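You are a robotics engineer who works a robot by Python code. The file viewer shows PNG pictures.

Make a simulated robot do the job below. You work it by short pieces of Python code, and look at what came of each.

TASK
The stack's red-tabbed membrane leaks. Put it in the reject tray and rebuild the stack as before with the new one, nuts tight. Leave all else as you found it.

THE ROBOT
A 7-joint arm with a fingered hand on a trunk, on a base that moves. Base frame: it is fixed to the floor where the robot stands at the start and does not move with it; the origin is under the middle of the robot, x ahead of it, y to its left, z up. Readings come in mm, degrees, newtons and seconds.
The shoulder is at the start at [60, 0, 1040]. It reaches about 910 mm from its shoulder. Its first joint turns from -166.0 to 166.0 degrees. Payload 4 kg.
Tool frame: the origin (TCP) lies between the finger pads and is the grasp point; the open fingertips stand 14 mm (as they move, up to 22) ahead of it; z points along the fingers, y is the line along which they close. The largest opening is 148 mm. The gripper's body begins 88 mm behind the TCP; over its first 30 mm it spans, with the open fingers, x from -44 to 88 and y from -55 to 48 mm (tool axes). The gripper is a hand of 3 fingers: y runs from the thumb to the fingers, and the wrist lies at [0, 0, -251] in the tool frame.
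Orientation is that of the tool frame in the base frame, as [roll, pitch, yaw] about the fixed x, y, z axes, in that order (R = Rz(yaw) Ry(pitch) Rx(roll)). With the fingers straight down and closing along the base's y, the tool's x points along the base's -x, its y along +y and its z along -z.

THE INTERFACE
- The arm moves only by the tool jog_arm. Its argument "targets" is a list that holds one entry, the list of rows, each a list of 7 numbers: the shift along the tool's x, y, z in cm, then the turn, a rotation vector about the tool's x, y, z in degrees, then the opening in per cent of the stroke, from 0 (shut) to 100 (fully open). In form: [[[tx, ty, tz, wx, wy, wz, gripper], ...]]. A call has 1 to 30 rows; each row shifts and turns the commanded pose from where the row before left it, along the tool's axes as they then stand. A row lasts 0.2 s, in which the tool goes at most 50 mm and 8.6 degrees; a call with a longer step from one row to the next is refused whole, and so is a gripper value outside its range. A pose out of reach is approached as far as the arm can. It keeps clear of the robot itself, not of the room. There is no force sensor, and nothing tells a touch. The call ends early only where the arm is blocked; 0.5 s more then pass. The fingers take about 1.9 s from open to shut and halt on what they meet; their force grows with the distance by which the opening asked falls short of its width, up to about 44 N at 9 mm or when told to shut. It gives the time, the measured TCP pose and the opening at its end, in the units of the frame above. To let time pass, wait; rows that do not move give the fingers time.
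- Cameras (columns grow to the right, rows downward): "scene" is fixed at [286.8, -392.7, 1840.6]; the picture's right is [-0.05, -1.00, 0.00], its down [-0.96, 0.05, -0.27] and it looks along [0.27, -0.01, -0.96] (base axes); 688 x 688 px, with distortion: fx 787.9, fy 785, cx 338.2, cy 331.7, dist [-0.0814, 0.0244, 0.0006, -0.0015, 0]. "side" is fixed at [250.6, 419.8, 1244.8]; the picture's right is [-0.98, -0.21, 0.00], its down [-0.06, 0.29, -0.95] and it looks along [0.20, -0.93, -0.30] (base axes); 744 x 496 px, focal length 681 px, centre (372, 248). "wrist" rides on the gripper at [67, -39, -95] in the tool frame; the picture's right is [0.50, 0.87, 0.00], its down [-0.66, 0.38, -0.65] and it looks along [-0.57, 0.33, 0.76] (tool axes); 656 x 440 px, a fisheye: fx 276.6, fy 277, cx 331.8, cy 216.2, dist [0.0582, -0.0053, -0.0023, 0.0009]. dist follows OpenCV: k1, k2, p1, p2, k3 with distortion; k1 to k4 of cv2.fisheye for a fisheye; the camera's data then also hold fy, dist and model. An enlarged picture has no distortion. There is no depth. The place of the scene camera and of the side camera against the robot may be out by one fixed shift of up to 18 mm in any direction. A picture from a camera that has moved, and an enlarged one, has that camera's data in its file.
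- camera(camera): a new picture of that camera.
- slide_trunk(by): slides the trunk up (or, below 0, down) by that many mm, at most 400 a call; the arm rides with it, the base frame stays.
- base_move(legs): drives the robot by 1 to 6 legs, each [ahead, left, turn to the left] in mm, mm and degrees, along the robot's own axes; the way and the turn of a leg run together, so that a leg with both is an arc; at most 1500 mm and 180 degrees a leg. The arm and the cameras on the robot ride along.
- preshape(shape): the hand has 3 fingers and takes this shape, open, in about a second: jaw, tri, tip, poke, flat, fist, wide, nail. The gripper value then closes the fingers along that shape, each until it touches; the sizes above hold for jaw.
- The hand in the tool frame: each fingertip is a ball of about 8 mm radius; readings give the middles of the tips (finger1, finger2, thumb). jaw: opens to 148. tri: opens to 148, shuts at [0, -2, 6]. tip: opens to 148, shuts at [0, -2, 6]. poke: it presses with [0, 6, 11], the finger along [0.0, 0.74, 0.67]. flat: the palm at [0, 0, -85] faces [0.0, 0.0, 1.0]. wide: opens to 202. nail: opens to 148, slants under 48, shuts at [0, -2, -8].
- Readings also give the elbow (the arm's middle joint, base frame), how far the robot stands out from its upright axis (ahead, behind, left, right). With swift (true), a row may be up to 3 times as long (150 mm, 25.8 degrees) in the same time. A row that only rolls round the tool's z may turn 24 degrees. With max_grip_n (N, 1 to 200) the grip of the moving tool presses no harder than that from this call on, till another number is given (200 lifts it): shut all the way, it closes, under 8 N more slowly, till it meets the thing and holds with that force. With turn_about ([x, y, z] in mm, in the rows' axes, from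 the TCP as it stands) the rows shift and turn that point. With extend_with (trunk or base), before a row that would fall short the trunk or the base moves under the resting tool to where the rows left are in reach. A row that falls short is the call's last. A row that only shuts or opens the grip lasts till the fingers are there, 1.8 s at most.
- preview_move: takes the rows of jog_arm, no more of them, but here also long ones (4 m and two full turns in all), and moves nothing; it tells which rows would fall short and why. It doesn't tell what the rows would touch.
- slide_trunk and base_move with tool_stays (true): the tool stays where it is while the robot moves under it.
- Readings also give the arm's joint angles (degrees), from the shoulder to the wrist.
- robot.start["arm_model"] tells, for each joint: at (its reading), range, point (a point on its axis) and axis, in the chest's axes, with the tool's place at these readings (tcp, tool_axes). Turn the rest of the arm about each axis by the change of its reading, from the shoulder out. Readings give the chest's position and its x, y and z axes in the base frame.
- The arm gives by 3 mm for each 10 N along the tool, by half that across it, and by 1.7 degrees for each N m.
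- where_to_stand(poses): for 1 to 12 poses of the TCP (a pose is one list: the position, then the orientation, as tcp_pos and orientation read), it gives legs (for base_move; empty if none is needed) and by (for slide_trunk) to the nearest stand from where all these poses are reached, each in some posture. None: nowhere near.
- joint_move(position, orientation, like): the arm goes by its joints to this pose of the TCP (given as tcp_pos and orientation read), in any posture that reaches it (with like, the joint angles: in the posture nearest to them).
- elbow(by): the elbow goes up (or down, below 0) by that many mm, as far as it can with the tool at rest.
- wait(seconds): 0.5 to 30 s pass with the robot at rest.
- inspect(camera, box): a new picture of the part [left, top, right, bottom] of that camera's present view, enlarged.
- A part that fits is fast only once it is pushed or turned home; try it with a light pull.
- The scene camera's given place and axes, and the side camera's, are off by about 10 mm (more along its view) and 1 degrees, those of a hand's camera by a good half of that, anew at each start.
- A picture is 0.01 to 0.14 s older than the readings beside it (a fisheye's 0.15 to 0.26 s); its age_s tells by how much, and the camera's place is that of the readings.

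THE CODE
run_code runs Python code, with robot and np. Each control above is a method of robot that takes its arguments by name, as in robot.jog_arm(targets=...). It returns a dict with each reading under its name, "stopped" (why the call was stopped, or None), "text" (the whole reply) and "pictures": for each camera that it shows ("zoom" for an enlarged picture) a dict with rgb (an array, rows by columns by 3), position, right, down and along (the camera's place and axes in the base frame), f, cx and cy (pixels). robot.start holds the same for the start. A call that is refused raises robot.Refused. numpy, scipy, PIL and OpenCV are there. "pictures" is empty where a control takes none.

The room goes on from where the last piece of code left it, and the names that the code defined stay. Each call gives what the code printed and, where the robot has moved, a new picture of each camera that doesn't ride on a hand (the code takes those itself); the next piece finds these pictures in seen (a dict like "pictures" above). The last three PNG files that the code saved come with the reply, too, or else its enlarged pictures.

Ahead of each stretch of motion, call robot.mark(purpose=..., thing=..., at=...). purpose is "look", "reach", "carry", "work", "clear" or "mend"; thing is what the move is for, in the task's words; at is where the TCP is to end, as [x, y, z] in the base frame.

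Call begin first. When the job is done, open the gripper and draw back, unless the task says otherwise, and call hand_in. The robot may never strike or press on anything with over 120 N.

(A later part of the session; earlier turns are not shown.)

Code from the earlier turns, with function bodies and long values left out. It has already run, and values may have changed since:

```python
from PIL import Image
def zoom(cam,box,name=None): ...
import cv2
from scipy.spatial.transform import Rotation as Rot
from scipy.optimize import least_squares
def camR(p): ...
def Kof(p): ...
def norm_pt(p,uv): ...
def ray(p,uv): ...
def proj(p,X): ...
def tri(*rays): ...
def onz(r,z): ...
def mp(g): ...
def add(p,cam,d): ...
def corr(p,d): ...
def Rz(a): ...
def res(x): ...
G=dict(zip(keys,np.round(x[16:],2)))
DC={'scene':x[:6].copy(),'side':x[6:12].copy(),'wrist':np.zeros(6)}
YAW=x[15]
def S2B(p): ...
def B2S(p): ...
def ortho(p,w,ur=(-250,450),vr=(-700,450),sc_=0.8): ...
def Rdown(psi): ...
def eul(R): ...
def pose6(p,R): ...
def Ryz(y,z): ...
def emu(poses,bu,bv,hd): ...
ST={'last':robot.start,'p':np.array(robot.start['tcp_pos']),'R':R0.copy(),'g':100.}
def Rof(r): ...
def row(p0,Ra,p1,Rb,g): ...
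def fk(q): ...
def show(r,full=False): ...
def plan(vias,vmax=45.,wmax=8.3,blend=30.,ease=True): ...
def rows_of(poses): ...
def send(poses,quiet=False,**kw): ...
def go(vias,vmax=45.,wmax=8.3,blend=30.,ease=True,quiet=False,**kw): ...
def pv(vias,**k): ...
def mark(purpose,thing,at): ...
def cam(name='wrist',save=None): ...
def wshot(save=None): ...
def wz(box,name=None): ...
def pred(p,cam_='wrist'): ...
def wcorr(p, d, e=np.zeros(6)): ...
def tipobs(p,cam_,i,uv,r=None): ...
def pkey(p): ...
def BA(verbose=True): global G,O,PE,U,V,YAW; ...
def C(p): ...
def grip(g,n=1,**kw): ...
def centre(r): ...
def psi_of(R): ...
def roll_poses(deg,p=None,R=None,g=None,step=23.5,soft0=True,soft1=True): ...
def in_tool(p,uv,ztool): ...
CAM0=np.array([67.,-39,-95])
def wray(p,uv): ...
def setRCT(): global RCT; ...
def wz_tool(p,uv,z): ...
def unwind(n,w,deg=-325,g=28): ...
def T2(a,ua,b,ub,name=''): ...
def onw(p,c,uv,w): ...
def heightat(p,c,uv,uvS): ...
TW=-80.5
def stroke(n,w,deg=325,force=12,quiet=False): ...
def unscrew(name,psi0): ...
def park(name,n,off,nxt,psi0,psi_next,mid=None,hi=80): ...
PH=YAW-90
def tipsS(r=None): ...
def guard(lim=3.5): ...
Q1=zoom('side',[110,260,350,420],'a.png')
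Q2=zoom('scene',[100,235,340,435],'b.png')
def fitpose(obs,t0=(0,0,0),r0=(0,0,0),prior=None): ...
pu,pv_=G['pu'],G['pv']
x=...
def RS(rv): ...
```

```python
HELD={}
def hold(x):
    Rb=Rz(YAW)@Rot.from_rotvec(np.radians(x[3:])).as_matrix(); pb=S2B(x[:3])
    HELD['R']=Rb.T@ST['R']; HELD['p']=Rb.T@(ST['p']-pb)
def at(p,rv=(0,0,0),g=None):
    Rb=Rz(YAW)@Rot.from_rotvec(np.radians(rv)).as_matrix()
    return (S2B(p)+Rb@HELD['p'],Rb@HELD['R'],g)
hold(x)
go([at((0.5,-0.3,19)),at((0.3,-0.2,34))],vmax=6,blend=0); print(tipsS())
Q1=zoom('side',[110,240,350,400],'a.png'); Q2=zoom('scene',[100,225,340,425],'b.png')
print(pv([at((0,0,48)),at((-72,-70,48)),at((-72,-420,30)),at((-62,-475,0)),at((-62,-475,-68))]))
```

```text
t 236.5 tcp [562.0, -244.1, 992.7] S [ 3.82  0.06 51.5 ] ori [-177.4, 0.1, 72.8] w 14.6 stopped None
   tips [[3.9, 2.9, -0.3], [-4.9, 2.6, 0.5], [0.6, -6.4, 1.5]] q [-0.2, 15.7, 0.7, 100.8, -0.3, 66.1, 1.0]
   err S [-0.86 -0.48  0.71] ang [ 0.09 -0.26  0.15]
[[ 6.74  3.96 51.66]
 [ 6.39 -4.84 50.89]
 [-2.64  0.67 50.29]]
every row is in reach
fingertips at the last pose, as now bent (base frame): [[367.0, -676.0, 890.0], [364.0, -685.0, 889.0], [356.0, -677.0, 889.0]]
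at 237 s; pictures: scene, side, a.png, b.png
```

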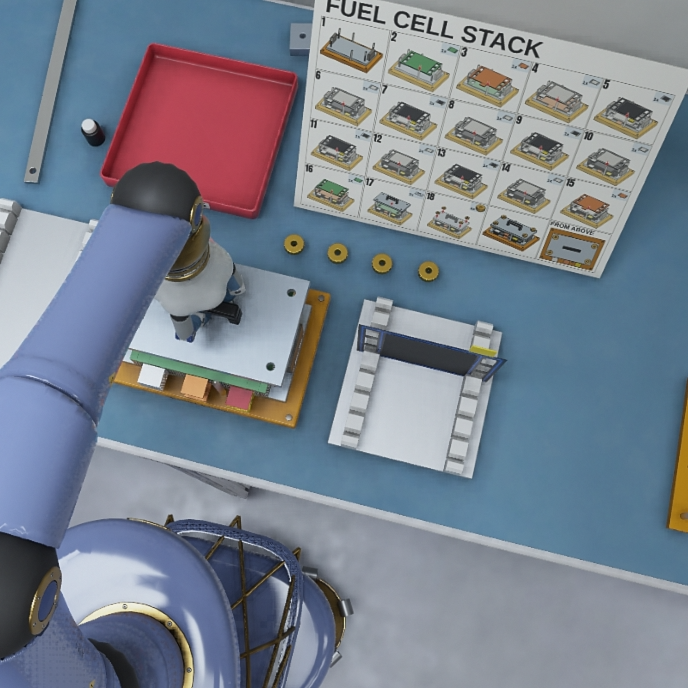

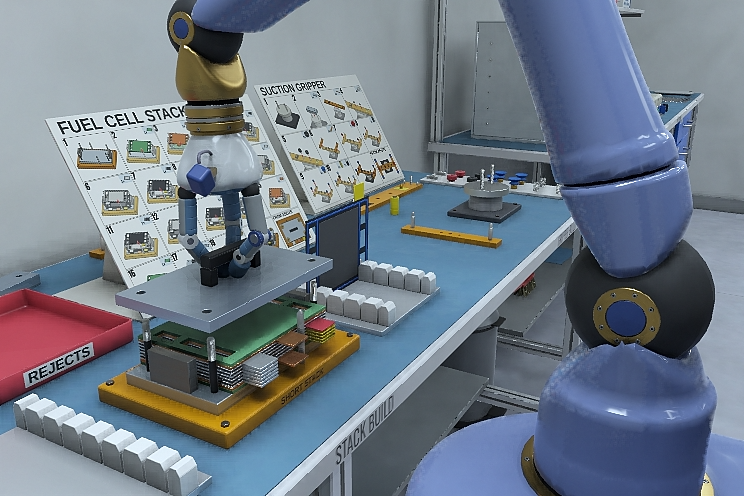

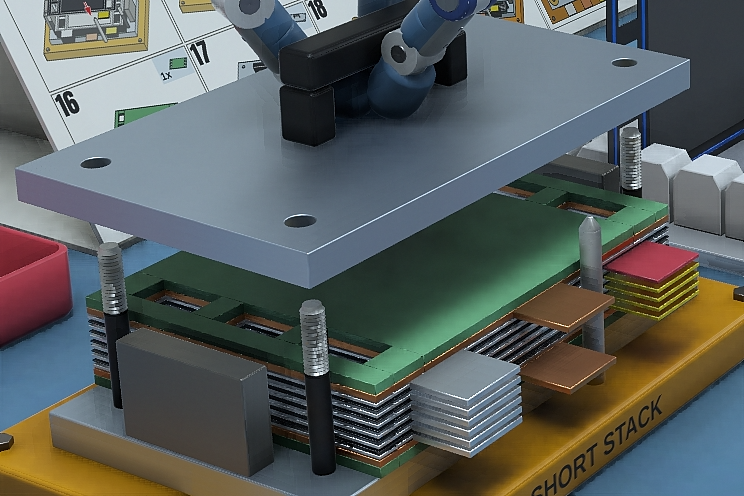

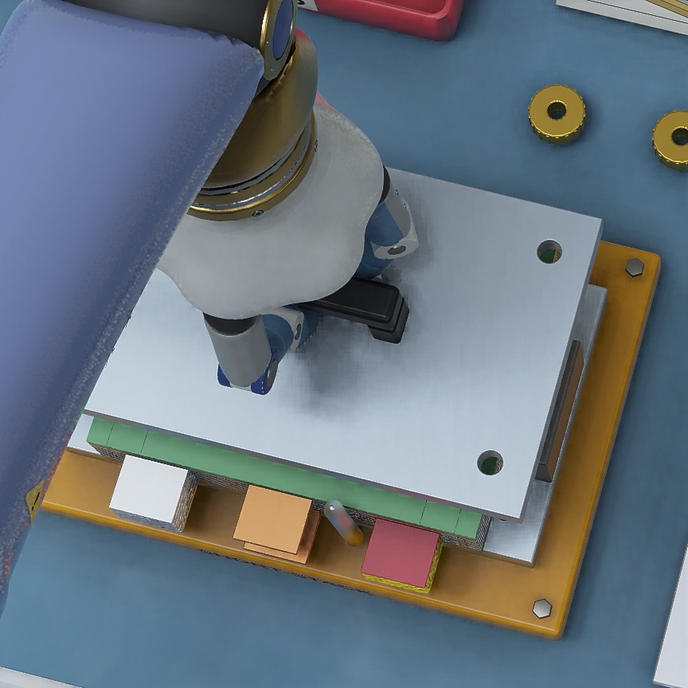

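```python
x=fitpose([(Q1,'side',(-pu,pv_,0),(308,254)),(Q1,'side',(pu,pv_,0),(16,168)),(Q1,'side',(-pu,-pv_,0),(690,59)),(Q2,'scene',(-pu,-pv_,0),(521,516)),(Q2,'scene',(pu,-pv_,0),(601,219)),(Q2,'scene',(-pu,pv_,0),(84,410))],t0=(0,0,38))
hold(x); PLATE_HELD=dict(HELD)
go([at((0,-5,50)),at((-72,-70,50)),at((-72,-420,25)),at((-62,-473,0)),at((-62,-473,-56))],vmax=32,blend=40)
Q2=zoom('scene',[440,330,688,578],'a.png'); Q1=zoom('side',[380,200,560,320],'b.png')
```

```text
pose [ 6.66 -8.5  37.21 -1.94 -4.07 -0.23] rms px 19.276309980835748
t 241.7 tcp [361.3, -668.8, 898.3] S [ -62.78 -464.93  -42.9 ] ori [-173.0, -1.6, 72.7] w 14.3 stopped None
   tips [[3.9, 2.9, -0.3], [-4.9, 2.6, 0.5], [0.6, -6.4, 1.5]] q [44.3, 52.3, -13.1, 57.4, 5.8, 76.6, -54.6]
   err S [ 0.25 -0.5  -0.88] ang [-0.14  0.06 -0.13]
at 242 s; pictures: scene, side, a.png, b.png
```

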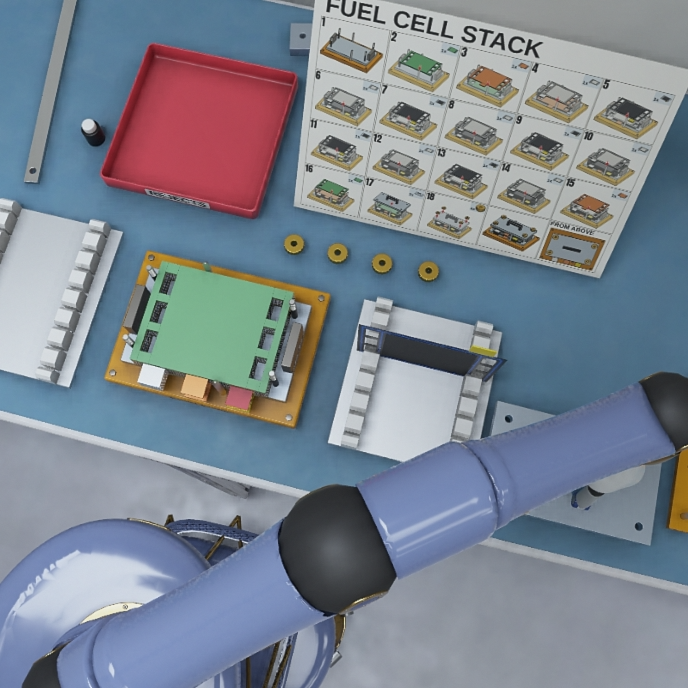

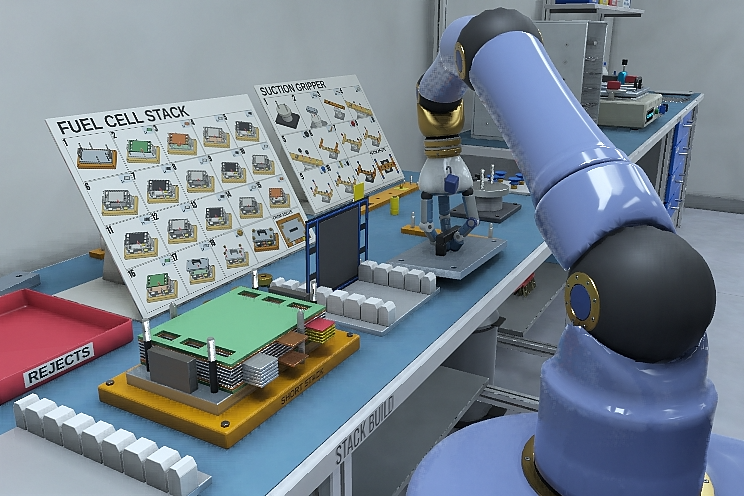

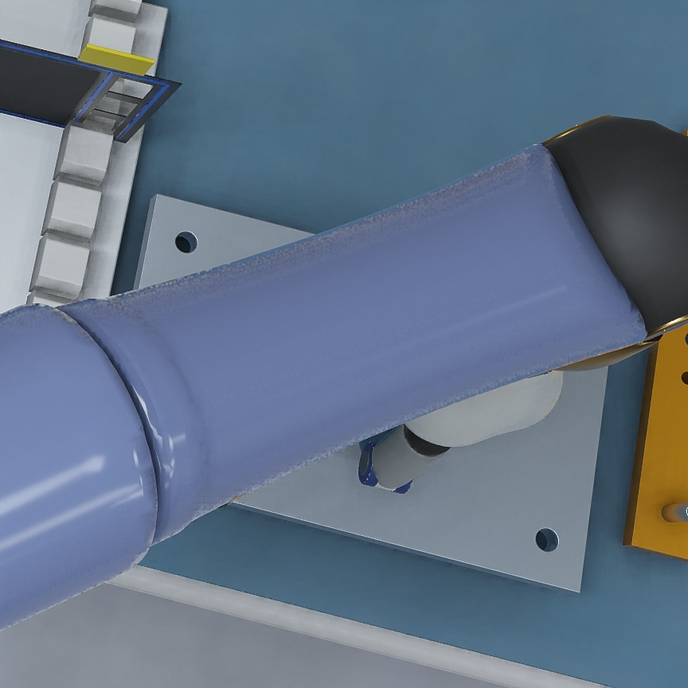

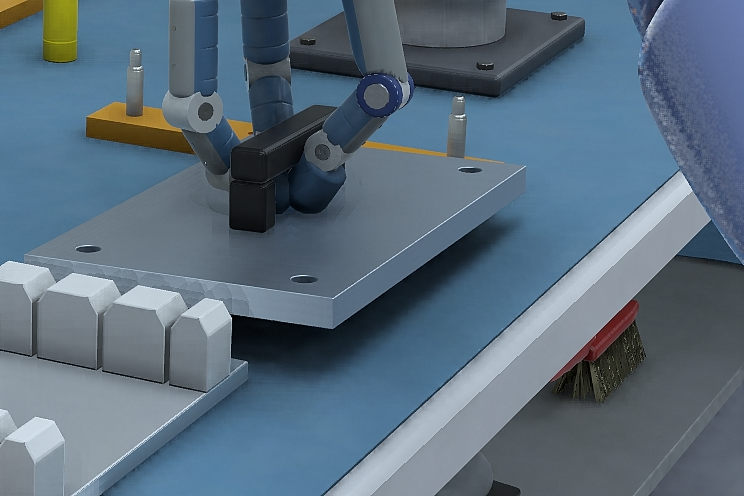

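```python
_fp=fitpose
def fitpose(obs,t0=(0,0,0),r0=(0,0,0),prior=None,lim=4.):
    def res(x):
        R=Rot.from_rotvec(np.radians(x[3:])).as_matrix(); r=[]
        for p,c,m,uv in obs:
            q=wcorr(p,DC['wrist']) if c=='wrist' else corr(p,DC[c])
            r+=list(proj(q,S2B(x[:3]+R@np.array(m,float)))[0]-uv)
        if prior is not None: r+=list((x-np.r_[t0,r0])*np.array(prior))
        return np.array(r)
    s=least_squares(res,np.r_[t0,r0].astype(float)); rms=np.sqrt(np.mean(s.fun**2)); print('pose',s.x,'rms px',rms)
    if rms>lim: print(s.fun); raise RuntimeError('bad fit')
    return s.x
x=fitpose([(Q1,'side',(-pu,pv_,0),(333,298)),(Q1,'side',(pu,pv_,0),(24,254)),(Q1,'side',(-pu,-pv_,0),(526,167)),(Q2,'scene',(-pu,-pv_,0),(580,591)),(Q2,'scene',(pu,pv_,0),(156,194))],t0=(-62,-470,-55))
hold(x)
print(onw(Q2,'scene',(625,545),TW))
```

```text
pose [ -61.82 -465.19  -52.      1.98    2.31   -0.  ] rms px 0.5678487074687961
[ -97.45 -598.81  -80.5 ]
at 242 s; pictures: none, as the robot has not moved
```

```python
PP=(-62,-474)
go([at((*PP,-58)),at((*PP,TW+11.6-2.5))],vmax=6,blend=3); print(tipsS())
Q1=zoom('side',[380,200,560,320],'a.png')
```

```text
t 243.1 tcp [357.2, -677.0, 880.9] S [ -64.28 -473.97  -60.3 ] ori [-175.4, 0.4, 72.8] w 14.4 stopped None
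   tips [[3.9, 2.9, -0.3], [-4.9, 2.6, 0.5], [-0.2, -7.5, 0.6]] q [44.8, 51.5, -12.8, 61.7, 6.4, 70.0, -55.4]
   err S [-0.67 -1.08  1.21] ang [-0.15 -0.03 -0.07]
[[ -61.36 -470.07  -60.26]
 [ -61.74 -478.88  -60.98]
 [ -71.81 -474.16  -60.3 ]]
at 243 s; pictures: scene, side, a.png
```

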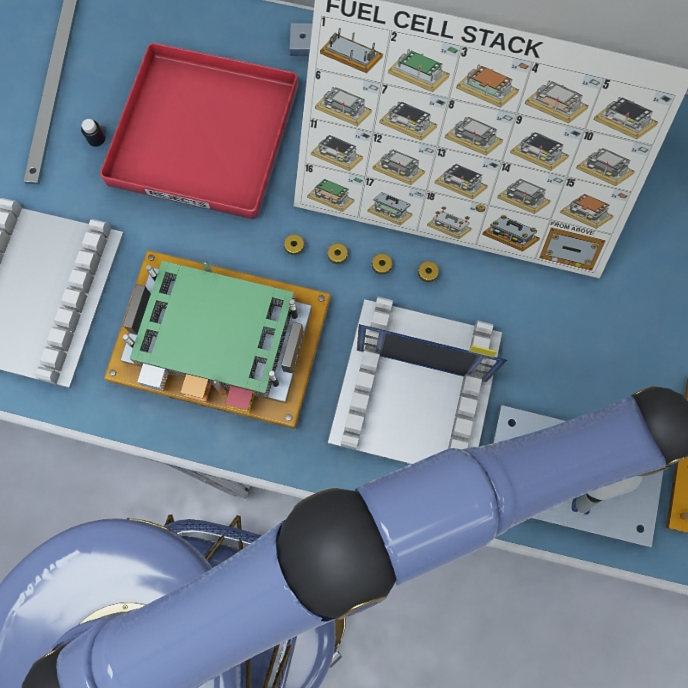

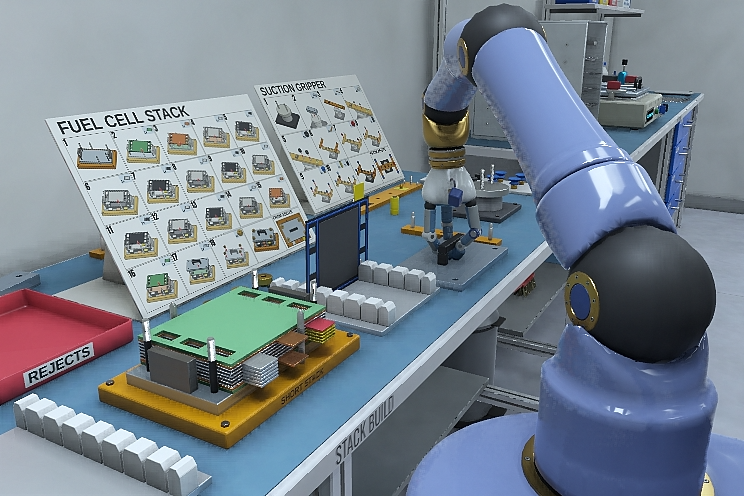

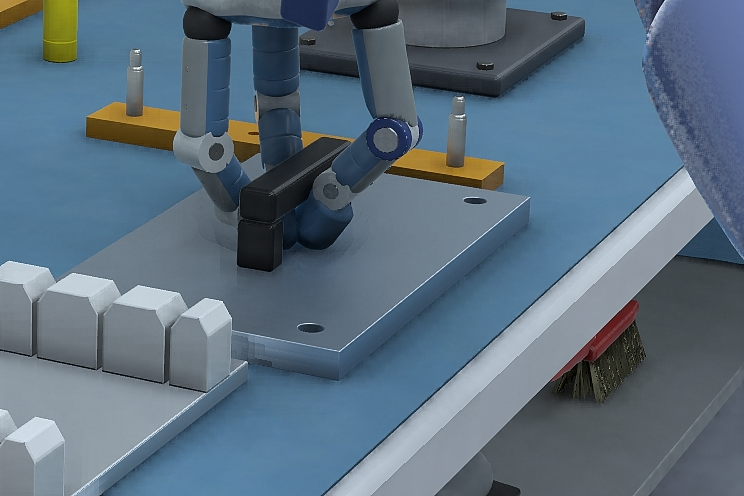

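```python
a=onw(Q1,'side',(339,351),TW+11.6); b=onw(Q1,'side',(529,198),TW+11.6); print(a,b)
hu=(a[0]+b[0])/2+pu; print('handle u',hu)
mark('clear','top plate',S2B([hu+4.5,-474,30]))
PT=TW+11.6
send([(C([hu+3,-474,PT+11.5]),ST['R'],35),(C([hu+3.5,-474,PT+15]),ST['R'],35),(C([hu+4,-474,PT+17]),ST['R'],35),(C([hu+4,-474,PT+18]),ST['R'],35),(C([hu+4,-474,PT+18.5]),ST['R'],35)]); print(tipsS())
```

```text
[-125.19 -367.03  -68.9 ] [-125.9  -578.12  -68.9 ]
handle u -62.140571722821825
t 244.2 tcp [362.6, -679.0, 893.0] S [ -58.53 -474.29  -48.2 ] ori [-175.4, 0.4, 72.8] w 51.9 stopped None
   tips [[30.0, 17.1, 6.2], [-29.6, 17.4, 6.5], [0.0, -33.4, 6.0]] q [44.7, 51.9, -12.8, 59.1, 6.3, 72.3, -54.9]
   err S [-0.39 -0.29  1.4 ] ang [-0.15 -0.03 -0.07]
[[ -41.95 -444.36  -55.96]
 [ -41.74 -503.96  -55.87]
 [ -92.31 -474.28  -51.51]]
at 244 s; pictures: scene, side
```

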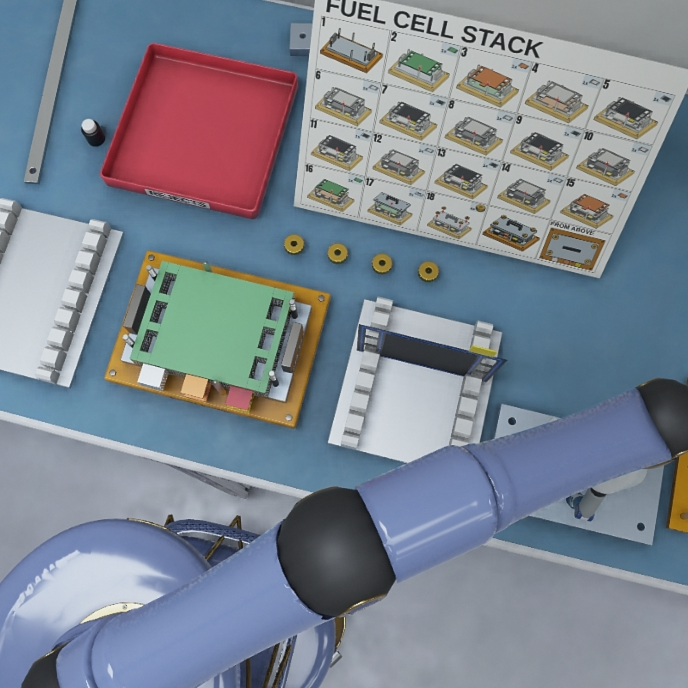

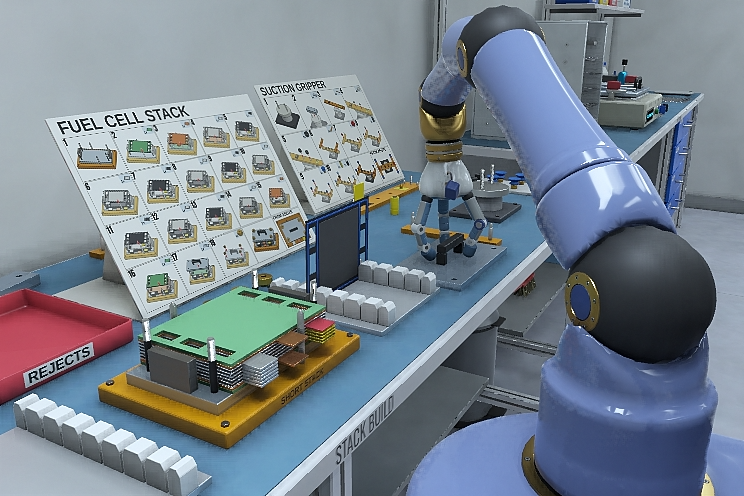

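```python
K1=zoom('scene',[110,245,320,425],'a.png')
K2=zoom('side',[130,305,254,388],'b.png')
K3=zoom('side',[220,265,344,348],'c.png')
```

```text
at 244 s; pictures: a.png, b.png, c.png
```

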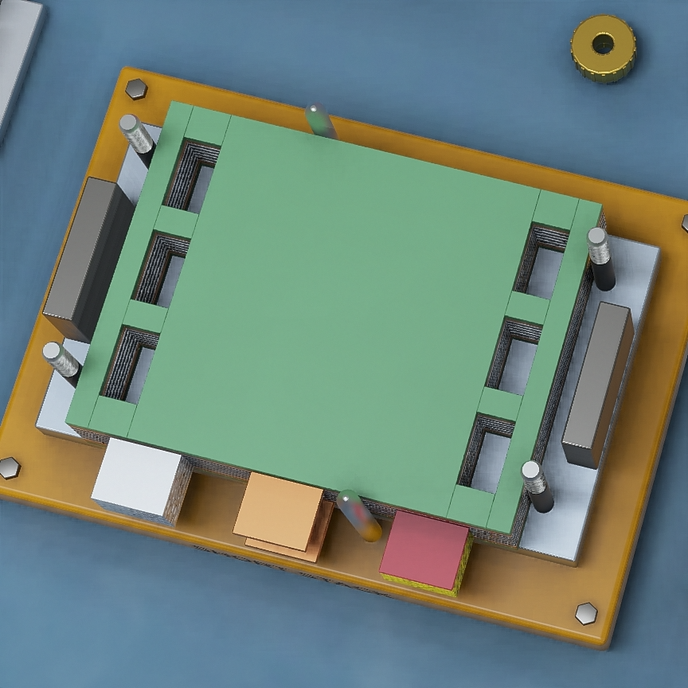

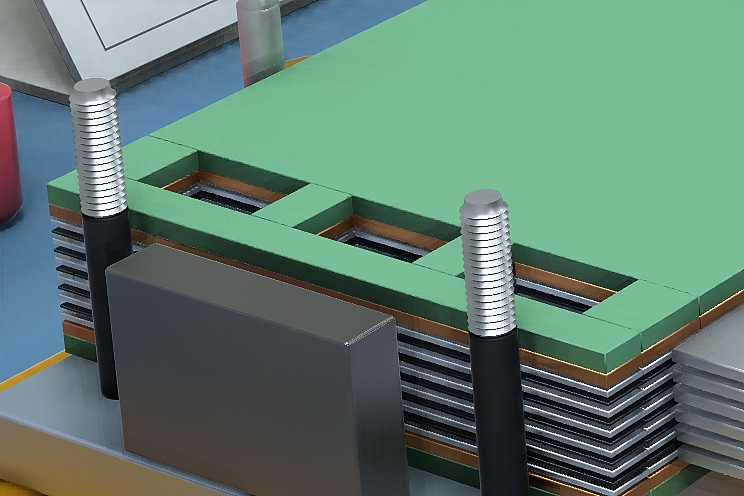

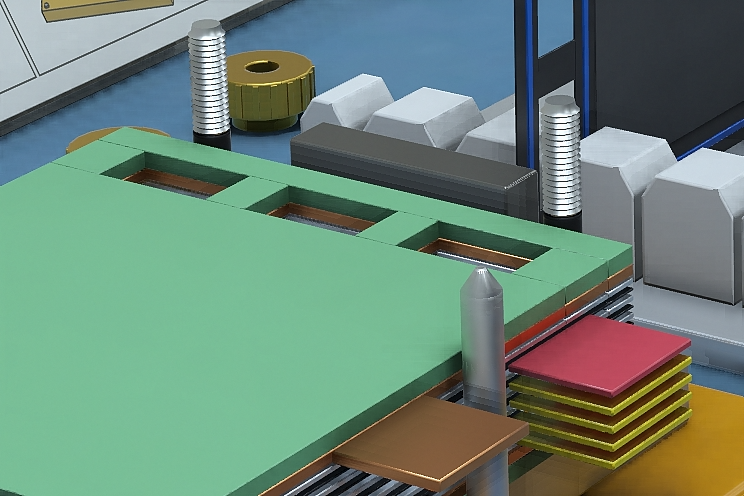

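```python
T2(K1,(66,423),K2,(607,352),'green FL');T2(K1,(171,101),K2,(48,185),'green BL');T2(K1,(511,533),K3,(633,244),'green FR');T2(K1,(602,204),K3,(124,126),'green BR')
for nm,uv in dict(w1a=(99,395),w1b=(137,404),w1c=(160,334),w1d=(122,324),w2a=(131,299),w2b=(168,308),w2c=(191,239),w2d=(153,229),w3a=(161,204),w3b=(199,214),w3c=(222,147),w3d=(184,138),r1=(456,484),r2=(495,494),r3=(516,422),r4=(477,413)).items(): print(nm,onw(K1,'scene',uv,-13))
T2(K1,(44,314),K2,(348,343),'blockL FL');T2(K1,(72,320),K2,(393,317),'blockL FR');T2(K1,(88,178),K2,(106,267),'blockL BL');T2(K1,(562,442),K3,(504,188),'blockR FL')
for nm,uv in dict(gFL=(607,352),gb=(608,374),cb=(609,389),bb=(610,395),m=(610,403),b2=(611,409),b2b=(611,414)).items(): print(nm,heightat(K2,'side',uv,(-64.9,84.8)))
for uv in ((612,390),(612,396),(613,412),(613,417),(613,429),(614,446),(614,463)): print(heightat(K3,'side',uv,(-88.5,-41.1)))
```

```text
green FL [ 521.26 -143.58  927.83] S [-64.74  84.11 -13.37] [0.13 0.13]
green BL [ 644.79 -181.1   927.85] S [ 64.36  84.66 -13.36] [0.08 0.08]
green FR [ 471.67 -305.34  927.9 ] S [-64.44 -85.08 -13.3 ] [0.02 0.02]
green BR [ 595.18 -342.86  928.26] S [ 64.63 -84.53 -12.95] [0.07 0.07]
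w1a [-51.88  75.47 -13.  ]
w1b [-51.71  60.89 -13.  ]
w1c [-24.21  60.8  -13.  ]
w1d [-23.98  75.61 -13.  ]
w2a [-13.98  75.33 -13.  ]
w2b [-13.94  60.96 -13.  ]
w2c [ 13.77  60.75 -13.  ]
w2d [ 14.04  75.71 -13.  ]
w3a [ 24.16  75.8  -13.  ]
w3b [ 23.88  60.8  -13.  ]
w3c [ 51.39  60.35 -13.  ]
w3d [ 51.32  75.34 -13.  ]
r1 [-51.92 -60.85 -13.  ]
r2 [-52.02 -75.61 -13.  ]
r3 [-24.24 -75.8  -13.  ]
r4 [-24.47 -61.03 -13.  ]
blockL FL [ 562.95 -134.97  929.06] S [-27.43 104.62 -12.14] [0.15 0.15]
blockL FR [ 560.1  -145.35  928.95] S [-27.1   93.86 -12.25] [0.12 0.12]
blockL BL [ 615.28 -150.44  929.59] S [ 27.13 105.26 -11.61] [0.28 0.28]
blockR FL [ 504.44 -324.91  929.18] S [-27.36 -94.12 -12.03] [0.23 0.23]
gFL [-65.06  84.65 -13.01]
gb [-65.01  84.7  -17.02]
cb [-65.01  84.7  -19.77]
bb [-65.08  84.64 -20.89]
m [-65.01  84.7  -22.35]
b2 [-65.09  84.63 -23.47]
b2b [-65.05  84.67 -24.38]
[-88.39 -41.03 -21.89]
[-88.37 -41.01 -23.12]
[-88.47 -41.08 -26.42]
[-88.46 -41.07 -27.45]
[-88.42 -41.05 -29.92]
[-88.52 -41.11 -33.45]
[-88.46 -41.08 -36.97]
at 244 s; pictures: none, as the robot has not moved
```

```python
PW=YAW-30
mark('reach','green insulator plate',S2B([-26,0,-15]))
go([(C([hu+4,-474,20]),Rdown(PH),None),(C([-75,-400,105]),Rdown(PH+8),None),(C([-75,-150,105]),Rdown(PW-12),None),(C([-26,0,70]),Rdown(PW),None),(C([-26,0,45]),Rdown(PW),None)],vmax=45,blend=40)
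r=robot.preshape(shape='wide'); ST['g']=100; ST['last']=r; show(r); print(tipsS())
wshot('a.png'); V1=zoom('side',[120,200,360,360],'b.png')
```

```text
t 248.6 tcp [532.5, -236.9, 987.0] S [-26.49  -1.75  45.8 ] ori [179.8, 0.0, 132.8] w 51.2 stopped None
   tips [[28.6, 16.8, 6.3], [-29.6, 17.4, 6.5], [0.0, -33.4, 6.0]] q [11.6, 9.6, 13.4, 110.3, -2.4, 60.3, -57.2]
   err S [-0.49 -1.75 -0.  ] ang [ 0.17 -0.1  -0.06]
t 249.5 tcp [532.3, -236.8, 987.0] S [-26.71  -1.72  45.8 ] ori [179.8, 0.0, 132.8] w 178.4 stopped None
   tips [[93.7, 55.4, -10.5], [-94.5, 55.1, -10.8], [-0.8, -105.4, -9.4]] q [11.6, 9.6, 13.4, 110.3, -2.4, 60.3, -57.2]
[[-80.08  93.13  56.49]
 [ 82.66  -1.39  56.79]
 [-78.82 -93.37  54.83]]
at 250 s; pictures: scene, side, a.png, b.png
```

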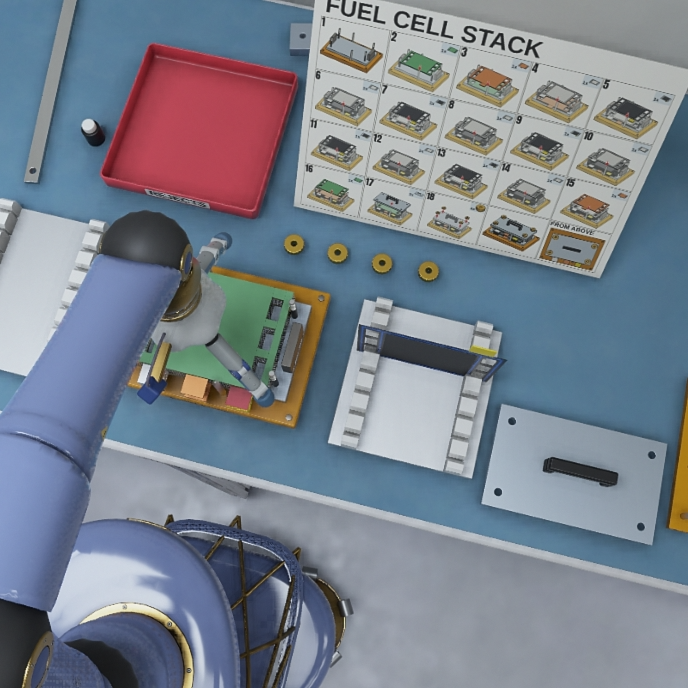

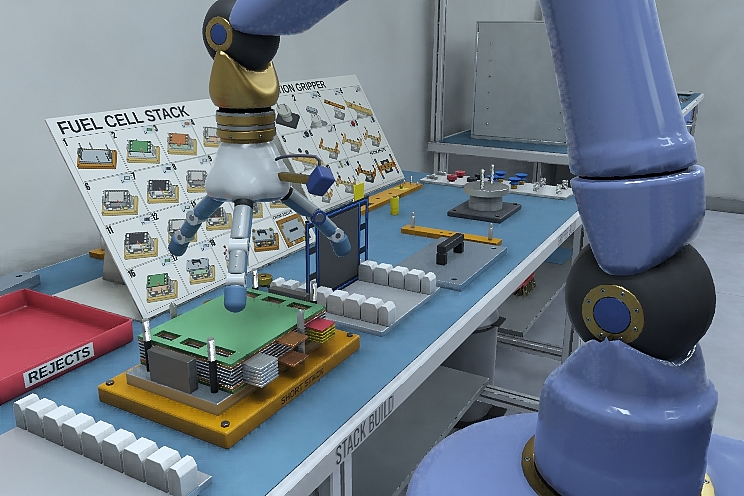

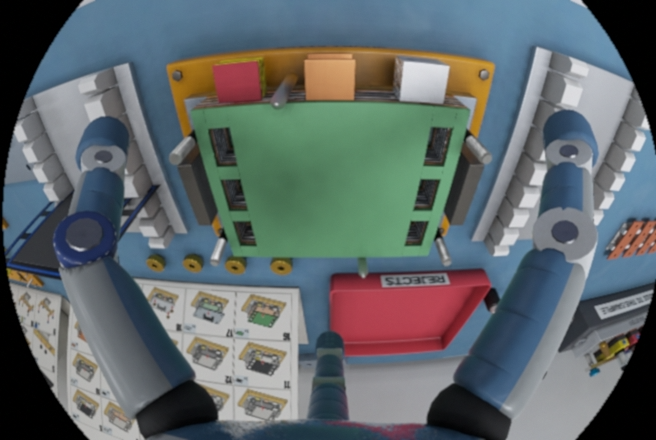

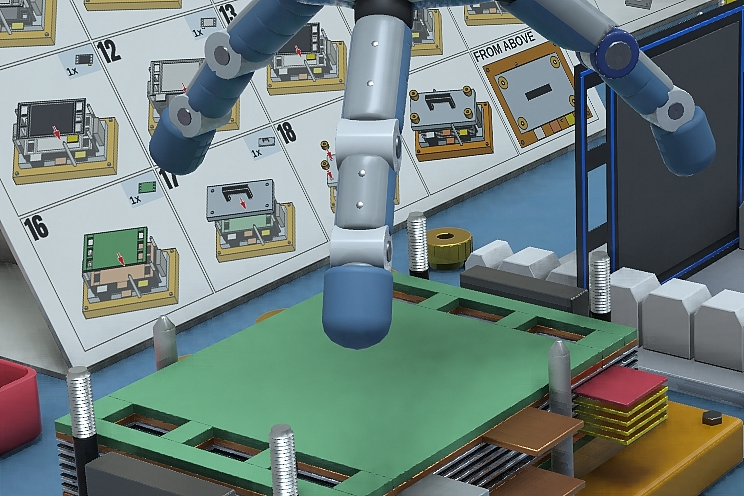

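```python
BIAS=np.array([-0.3,-0.8,-0.3])
ST['g']=95
ps=plan([(C([-24.5,0,2]),Rdown(PW),None)],vmax=14)
send(ps+[ps[-1]]*2); print(tipsS())
V1=zoom('side',[130,265,254,348],'a.png'); V2=zoom('side',[200,320,324,403],'b.png'); V3=zoom('side',[270,265,394,348],'c.png')
```

```text
t 251.1 tcp [533.9, -235.2, 943.4] S [-25.65   0.28   2.2 ] ori [179.8, 0.0, 132.8] w 192.5 stopped None
   tips [[90.1, 51.5, -8.3], [-89.6, 52.5, -8.2], [0.2, -103.8, -10.6]] q [11.0, 13.3, 13.2, 114.1, -3.6, 53.0, -56.0]
   err S [-1.45 -0.52 -0.1 ] ang [ 0.17 -0.1  -0.06]
[[-77.85  89.96  10.68]
 [ 78.18   0.82  10.58]
 [-77.83 -89.49  12.43]]
at 251 s; pictures: scene, side, a.png, b.png, c.png
```

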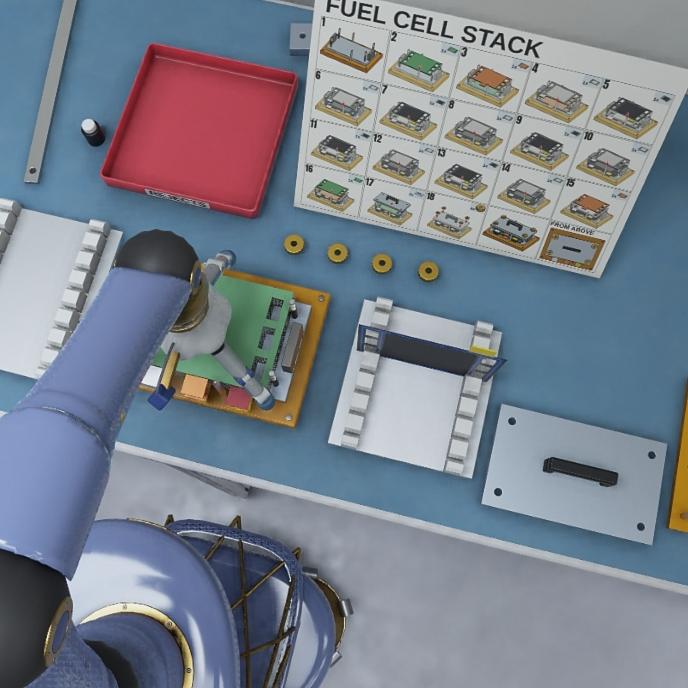

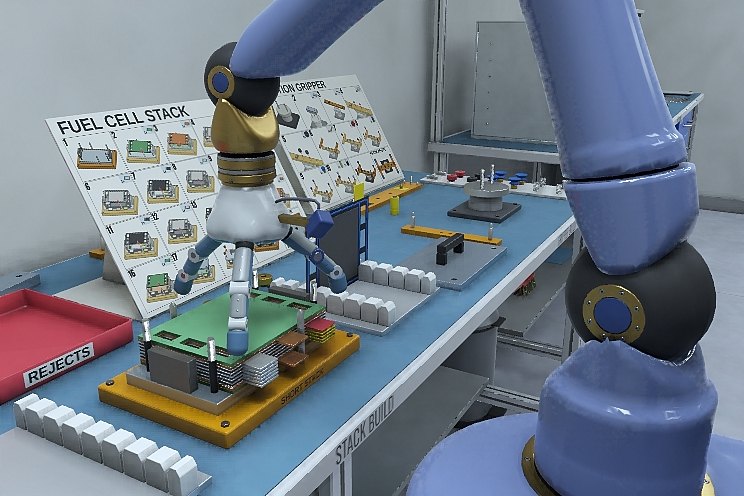

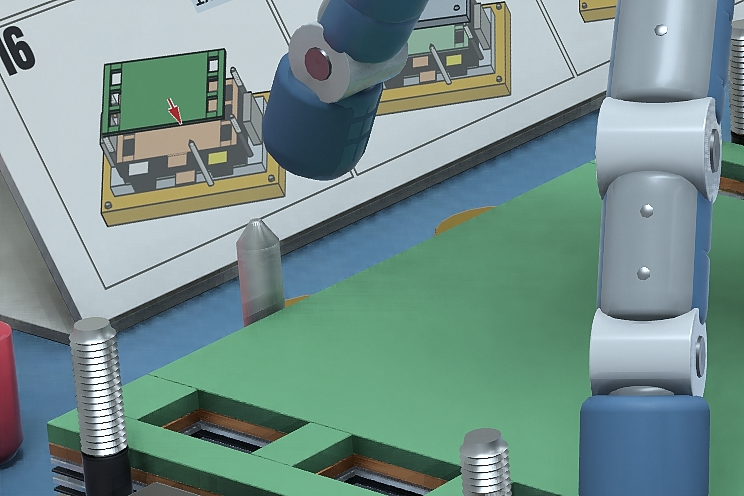

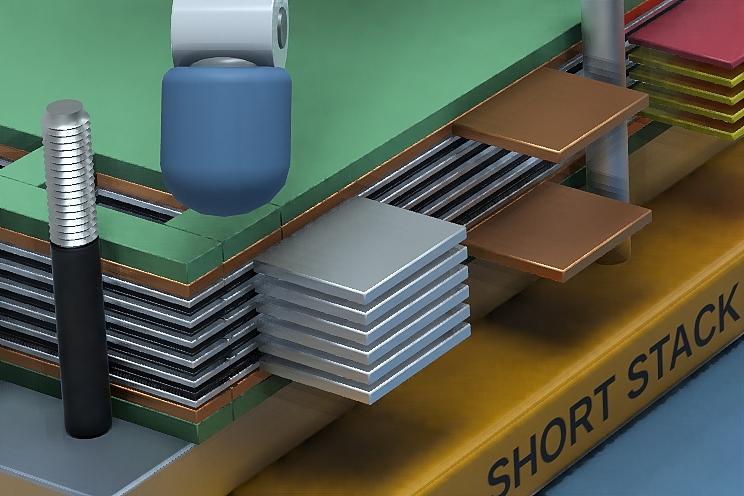

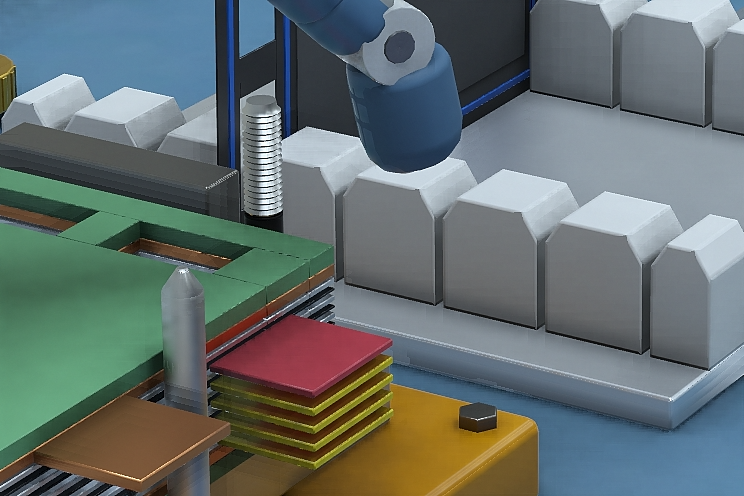

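```python
def overlay(p,c,r=None,rad=8,pts=None):
    r=r or ST['last']; im=np.ascontiguousarray(p['rgb']).copy()
    q=wcorr(p,DC['wrist']) if c=='wrist' else corr(p,DC[c])
    for t in r['fingertips']:
        if c=='wrist':
            o=CAM0+DC['wrist'][:3]; cc=RCT.T@(np.array(t)-o); d=cc/np.linalg.norm(cc); e1=np.cross(d,[0,0,1.]);e1/=np.linalg.norm(e1);e2=np.cross(d,e1)
            ring=np.array([cc+rad*(np.cos(a)*e1+np.sin(a)*e2) for a in np.linspace(0,2*np.pi,40)]+[cc]); uv=ring[:,:2]/ring[:,2:]*p['f']+[p['cx'],p['cy']]
        else:
            X=np.array(r['tcp_pos'])+Rof(r)@np.array(t); d=X-q['position'];d/=np.linalg.norm(d); e1=np.cross(d,[0,0,1.]);e1/=np.linalg.norm(e1);e2=np.cross(d,e1)
            uv=proj(q,np.array([X+rad*(np.cos(a)*e1+np.sin(a)*e2) for a in np.linspace(0,2*np.pi,40)]+[X]))
        if np.abs(uv).max()<5000:
            cv2.polylines(im,[np.round(uv[:-1]).astype(np.int32)],True,(255,255,0),1); cv2.circle(im,tuple(np.round(uv[-1]).astype(int).tolist()),2,(255,0,0),-1)
    for X in (pts if pts is not None else []):
        uv=proj(q,S2B(X))[0]
        if np.abs(uv).max()<5000: cv2.drawMarker(im,tuple(np.round(uv).astype(int).tolist()),(255,0,255),0,8,1)
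    return im
Image.fromarray(np.hstack([overlay(V1,'side')[:300,180:480],overlay(V2,'side')[:300,80:380],overlay(V3,'side')[:300,260:560]])).resize((1350,450)).save('a.png')
cor=[(a*64.6,b*84.7,-13.1) for a in(1,-1) for b in (1,-1)]
wshot(); V4=wz([60,70,220,230]); V5=wz([450,70,610,230]); V6=wz([260,260,400,400])
Image.fromarray(np.hstack([overlay(V4,'wrist',pts=cor),overlay(V5,'wrist',pts=cor)])).save('b.png'); Image.fromarray(overlay(V6,'wrist',pts=cor+[(69.5,26.8,4.3)])).save('c.png')
```

```text
at 251 s; pictures: a.png, b.png, c.png
```

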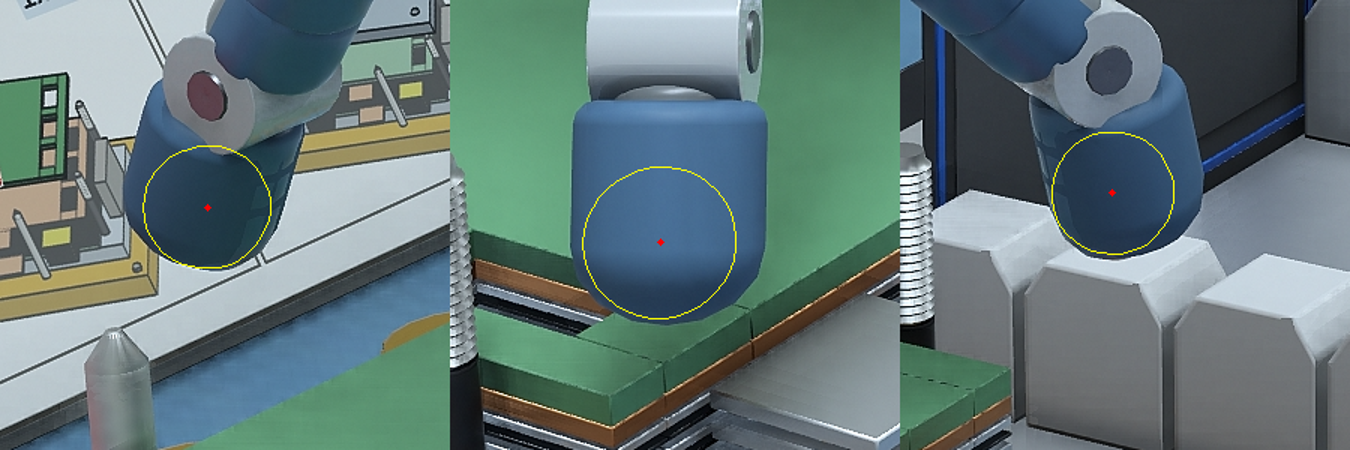

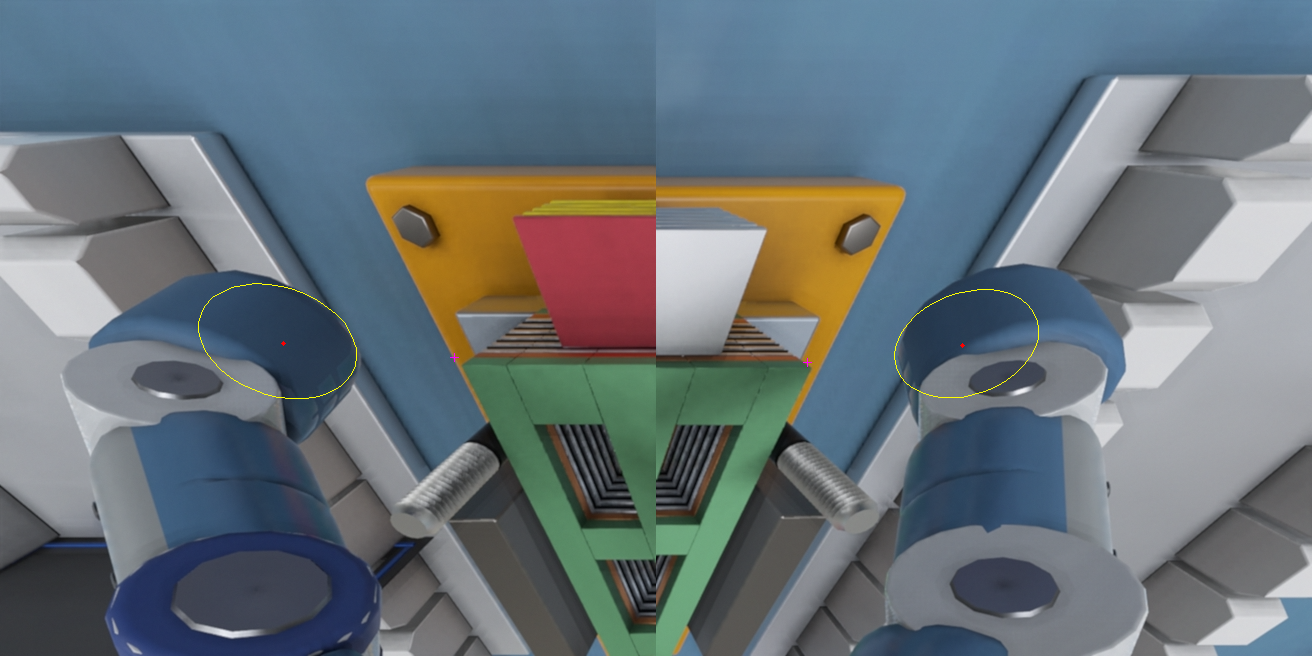

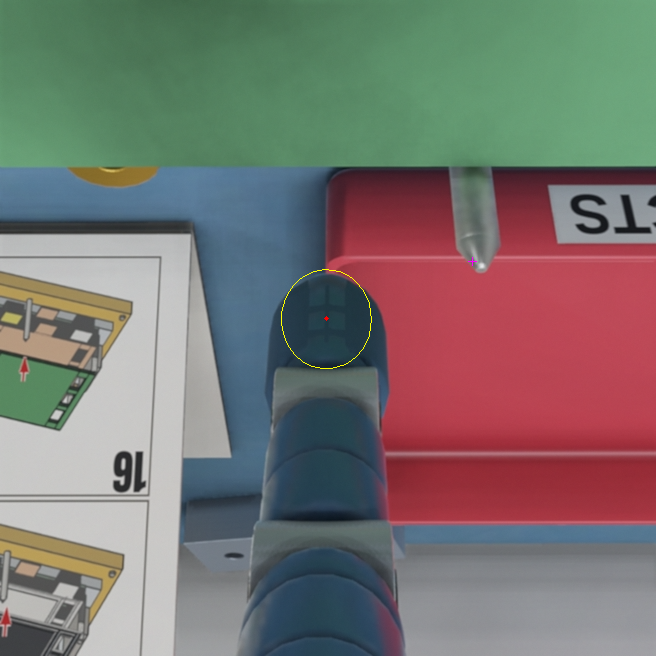

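```python
r=grip(87.5,2); print(tipsS()); t=np.array(r['fingertips']); print(np.hypot(t[:,0],t[:,1]))
V1=zoom('side',[130,265,254,348]); V2=zoom('side',[200,320,324,403]); V3=zoom('side',[270,265,394,348])
Image.fromarray(np.hstack([overlay(V1,'side')[:300,180:480],overlay(V2,'side')[:300,80:380],overlay(V3,'side')[:300,230:530]])).resize((1350,450)).save('a.png')
```

```text
t 252.1 tcp [534.0, -235.2, 943.2] S [-25.56   0.31   2.  ] ori [179.8, 0.0, 132.8] w 175.5 stopped None
   tips [[83.0, 48.2, -2.5], [-83.1, 48.0, -2.6], [0.1, -96.0, -2.7]] q [11.0, 13.3, 13.2, 114.1, -3.6, 52.9, -56.0]
   err S [-1.36 -0.49 -0.3 ] ang [ 0.17 -0.1  -0.06]
[[-73.26  83.6    4.67]
 [ 70.41   0.23   4.76]
 [-73.73 -82.73   4.36]]
[95.98 95.97 96.  ]
at 252 s; pictures: scene, side, a.png
```

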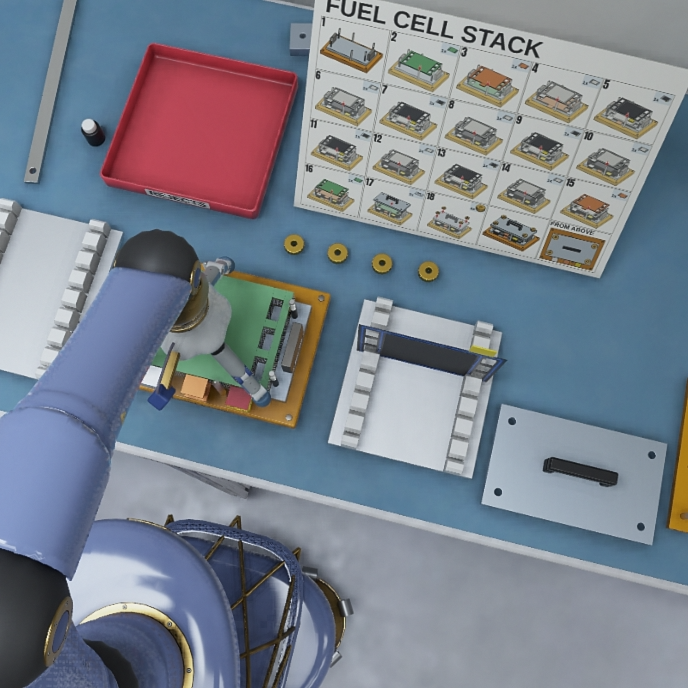

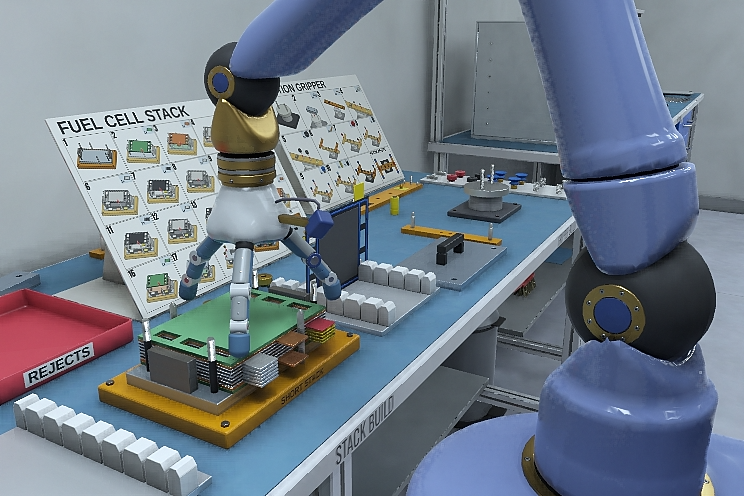

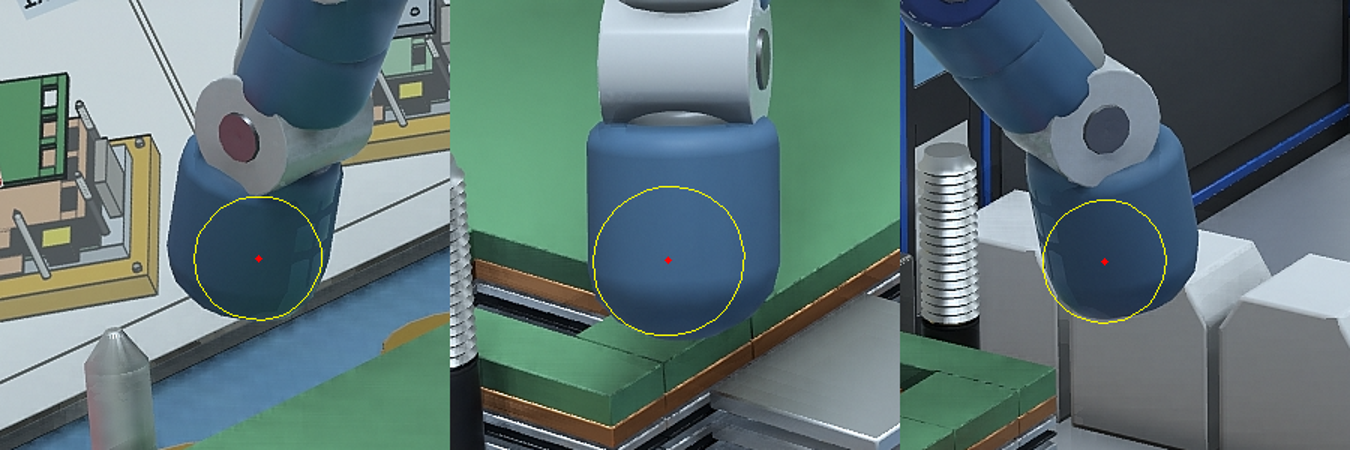

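```python
V4=wz([160,60,260,160],'a.png'); V5=wz([410,60,510,160],'b.png'); V6=wz([200,215,470,300],'c.png')
def handpose(obs,r=None,sig=0.15):
    r=r or ST['last']; t0=B2S(r['tcp_pos']); Rr=Rz(YAW).T@Rof(r)
    def res(x):
        R=Rot.from_rotvec(np.radians(x[3:])).as_matrix()@Rr; out=[]
        for p,X,uv in obs:
            c=RCT.T@(R.T@(np.array(X,float)-x[:3])-CAM0-DC['wrist'][:3])
            out+=list((c[:2]/c[2]*p['f']+[p['cx'],p['cy']]-uv)/2)
        return np.r_[out,x[3:]/sig,(x[:3]-t0)/3]
    s=least_squares(res,np.r_[t0,0,0,0]); print('hand S',s.x[:3],'rot',s.x[3:],'minus cmd',s.x[:3]-B2S(ST['p']),'res px',s.fun[:-6]*2)
    return s.x
```

```text
at 252 s; pictures: a.png, b.png, c.png
```

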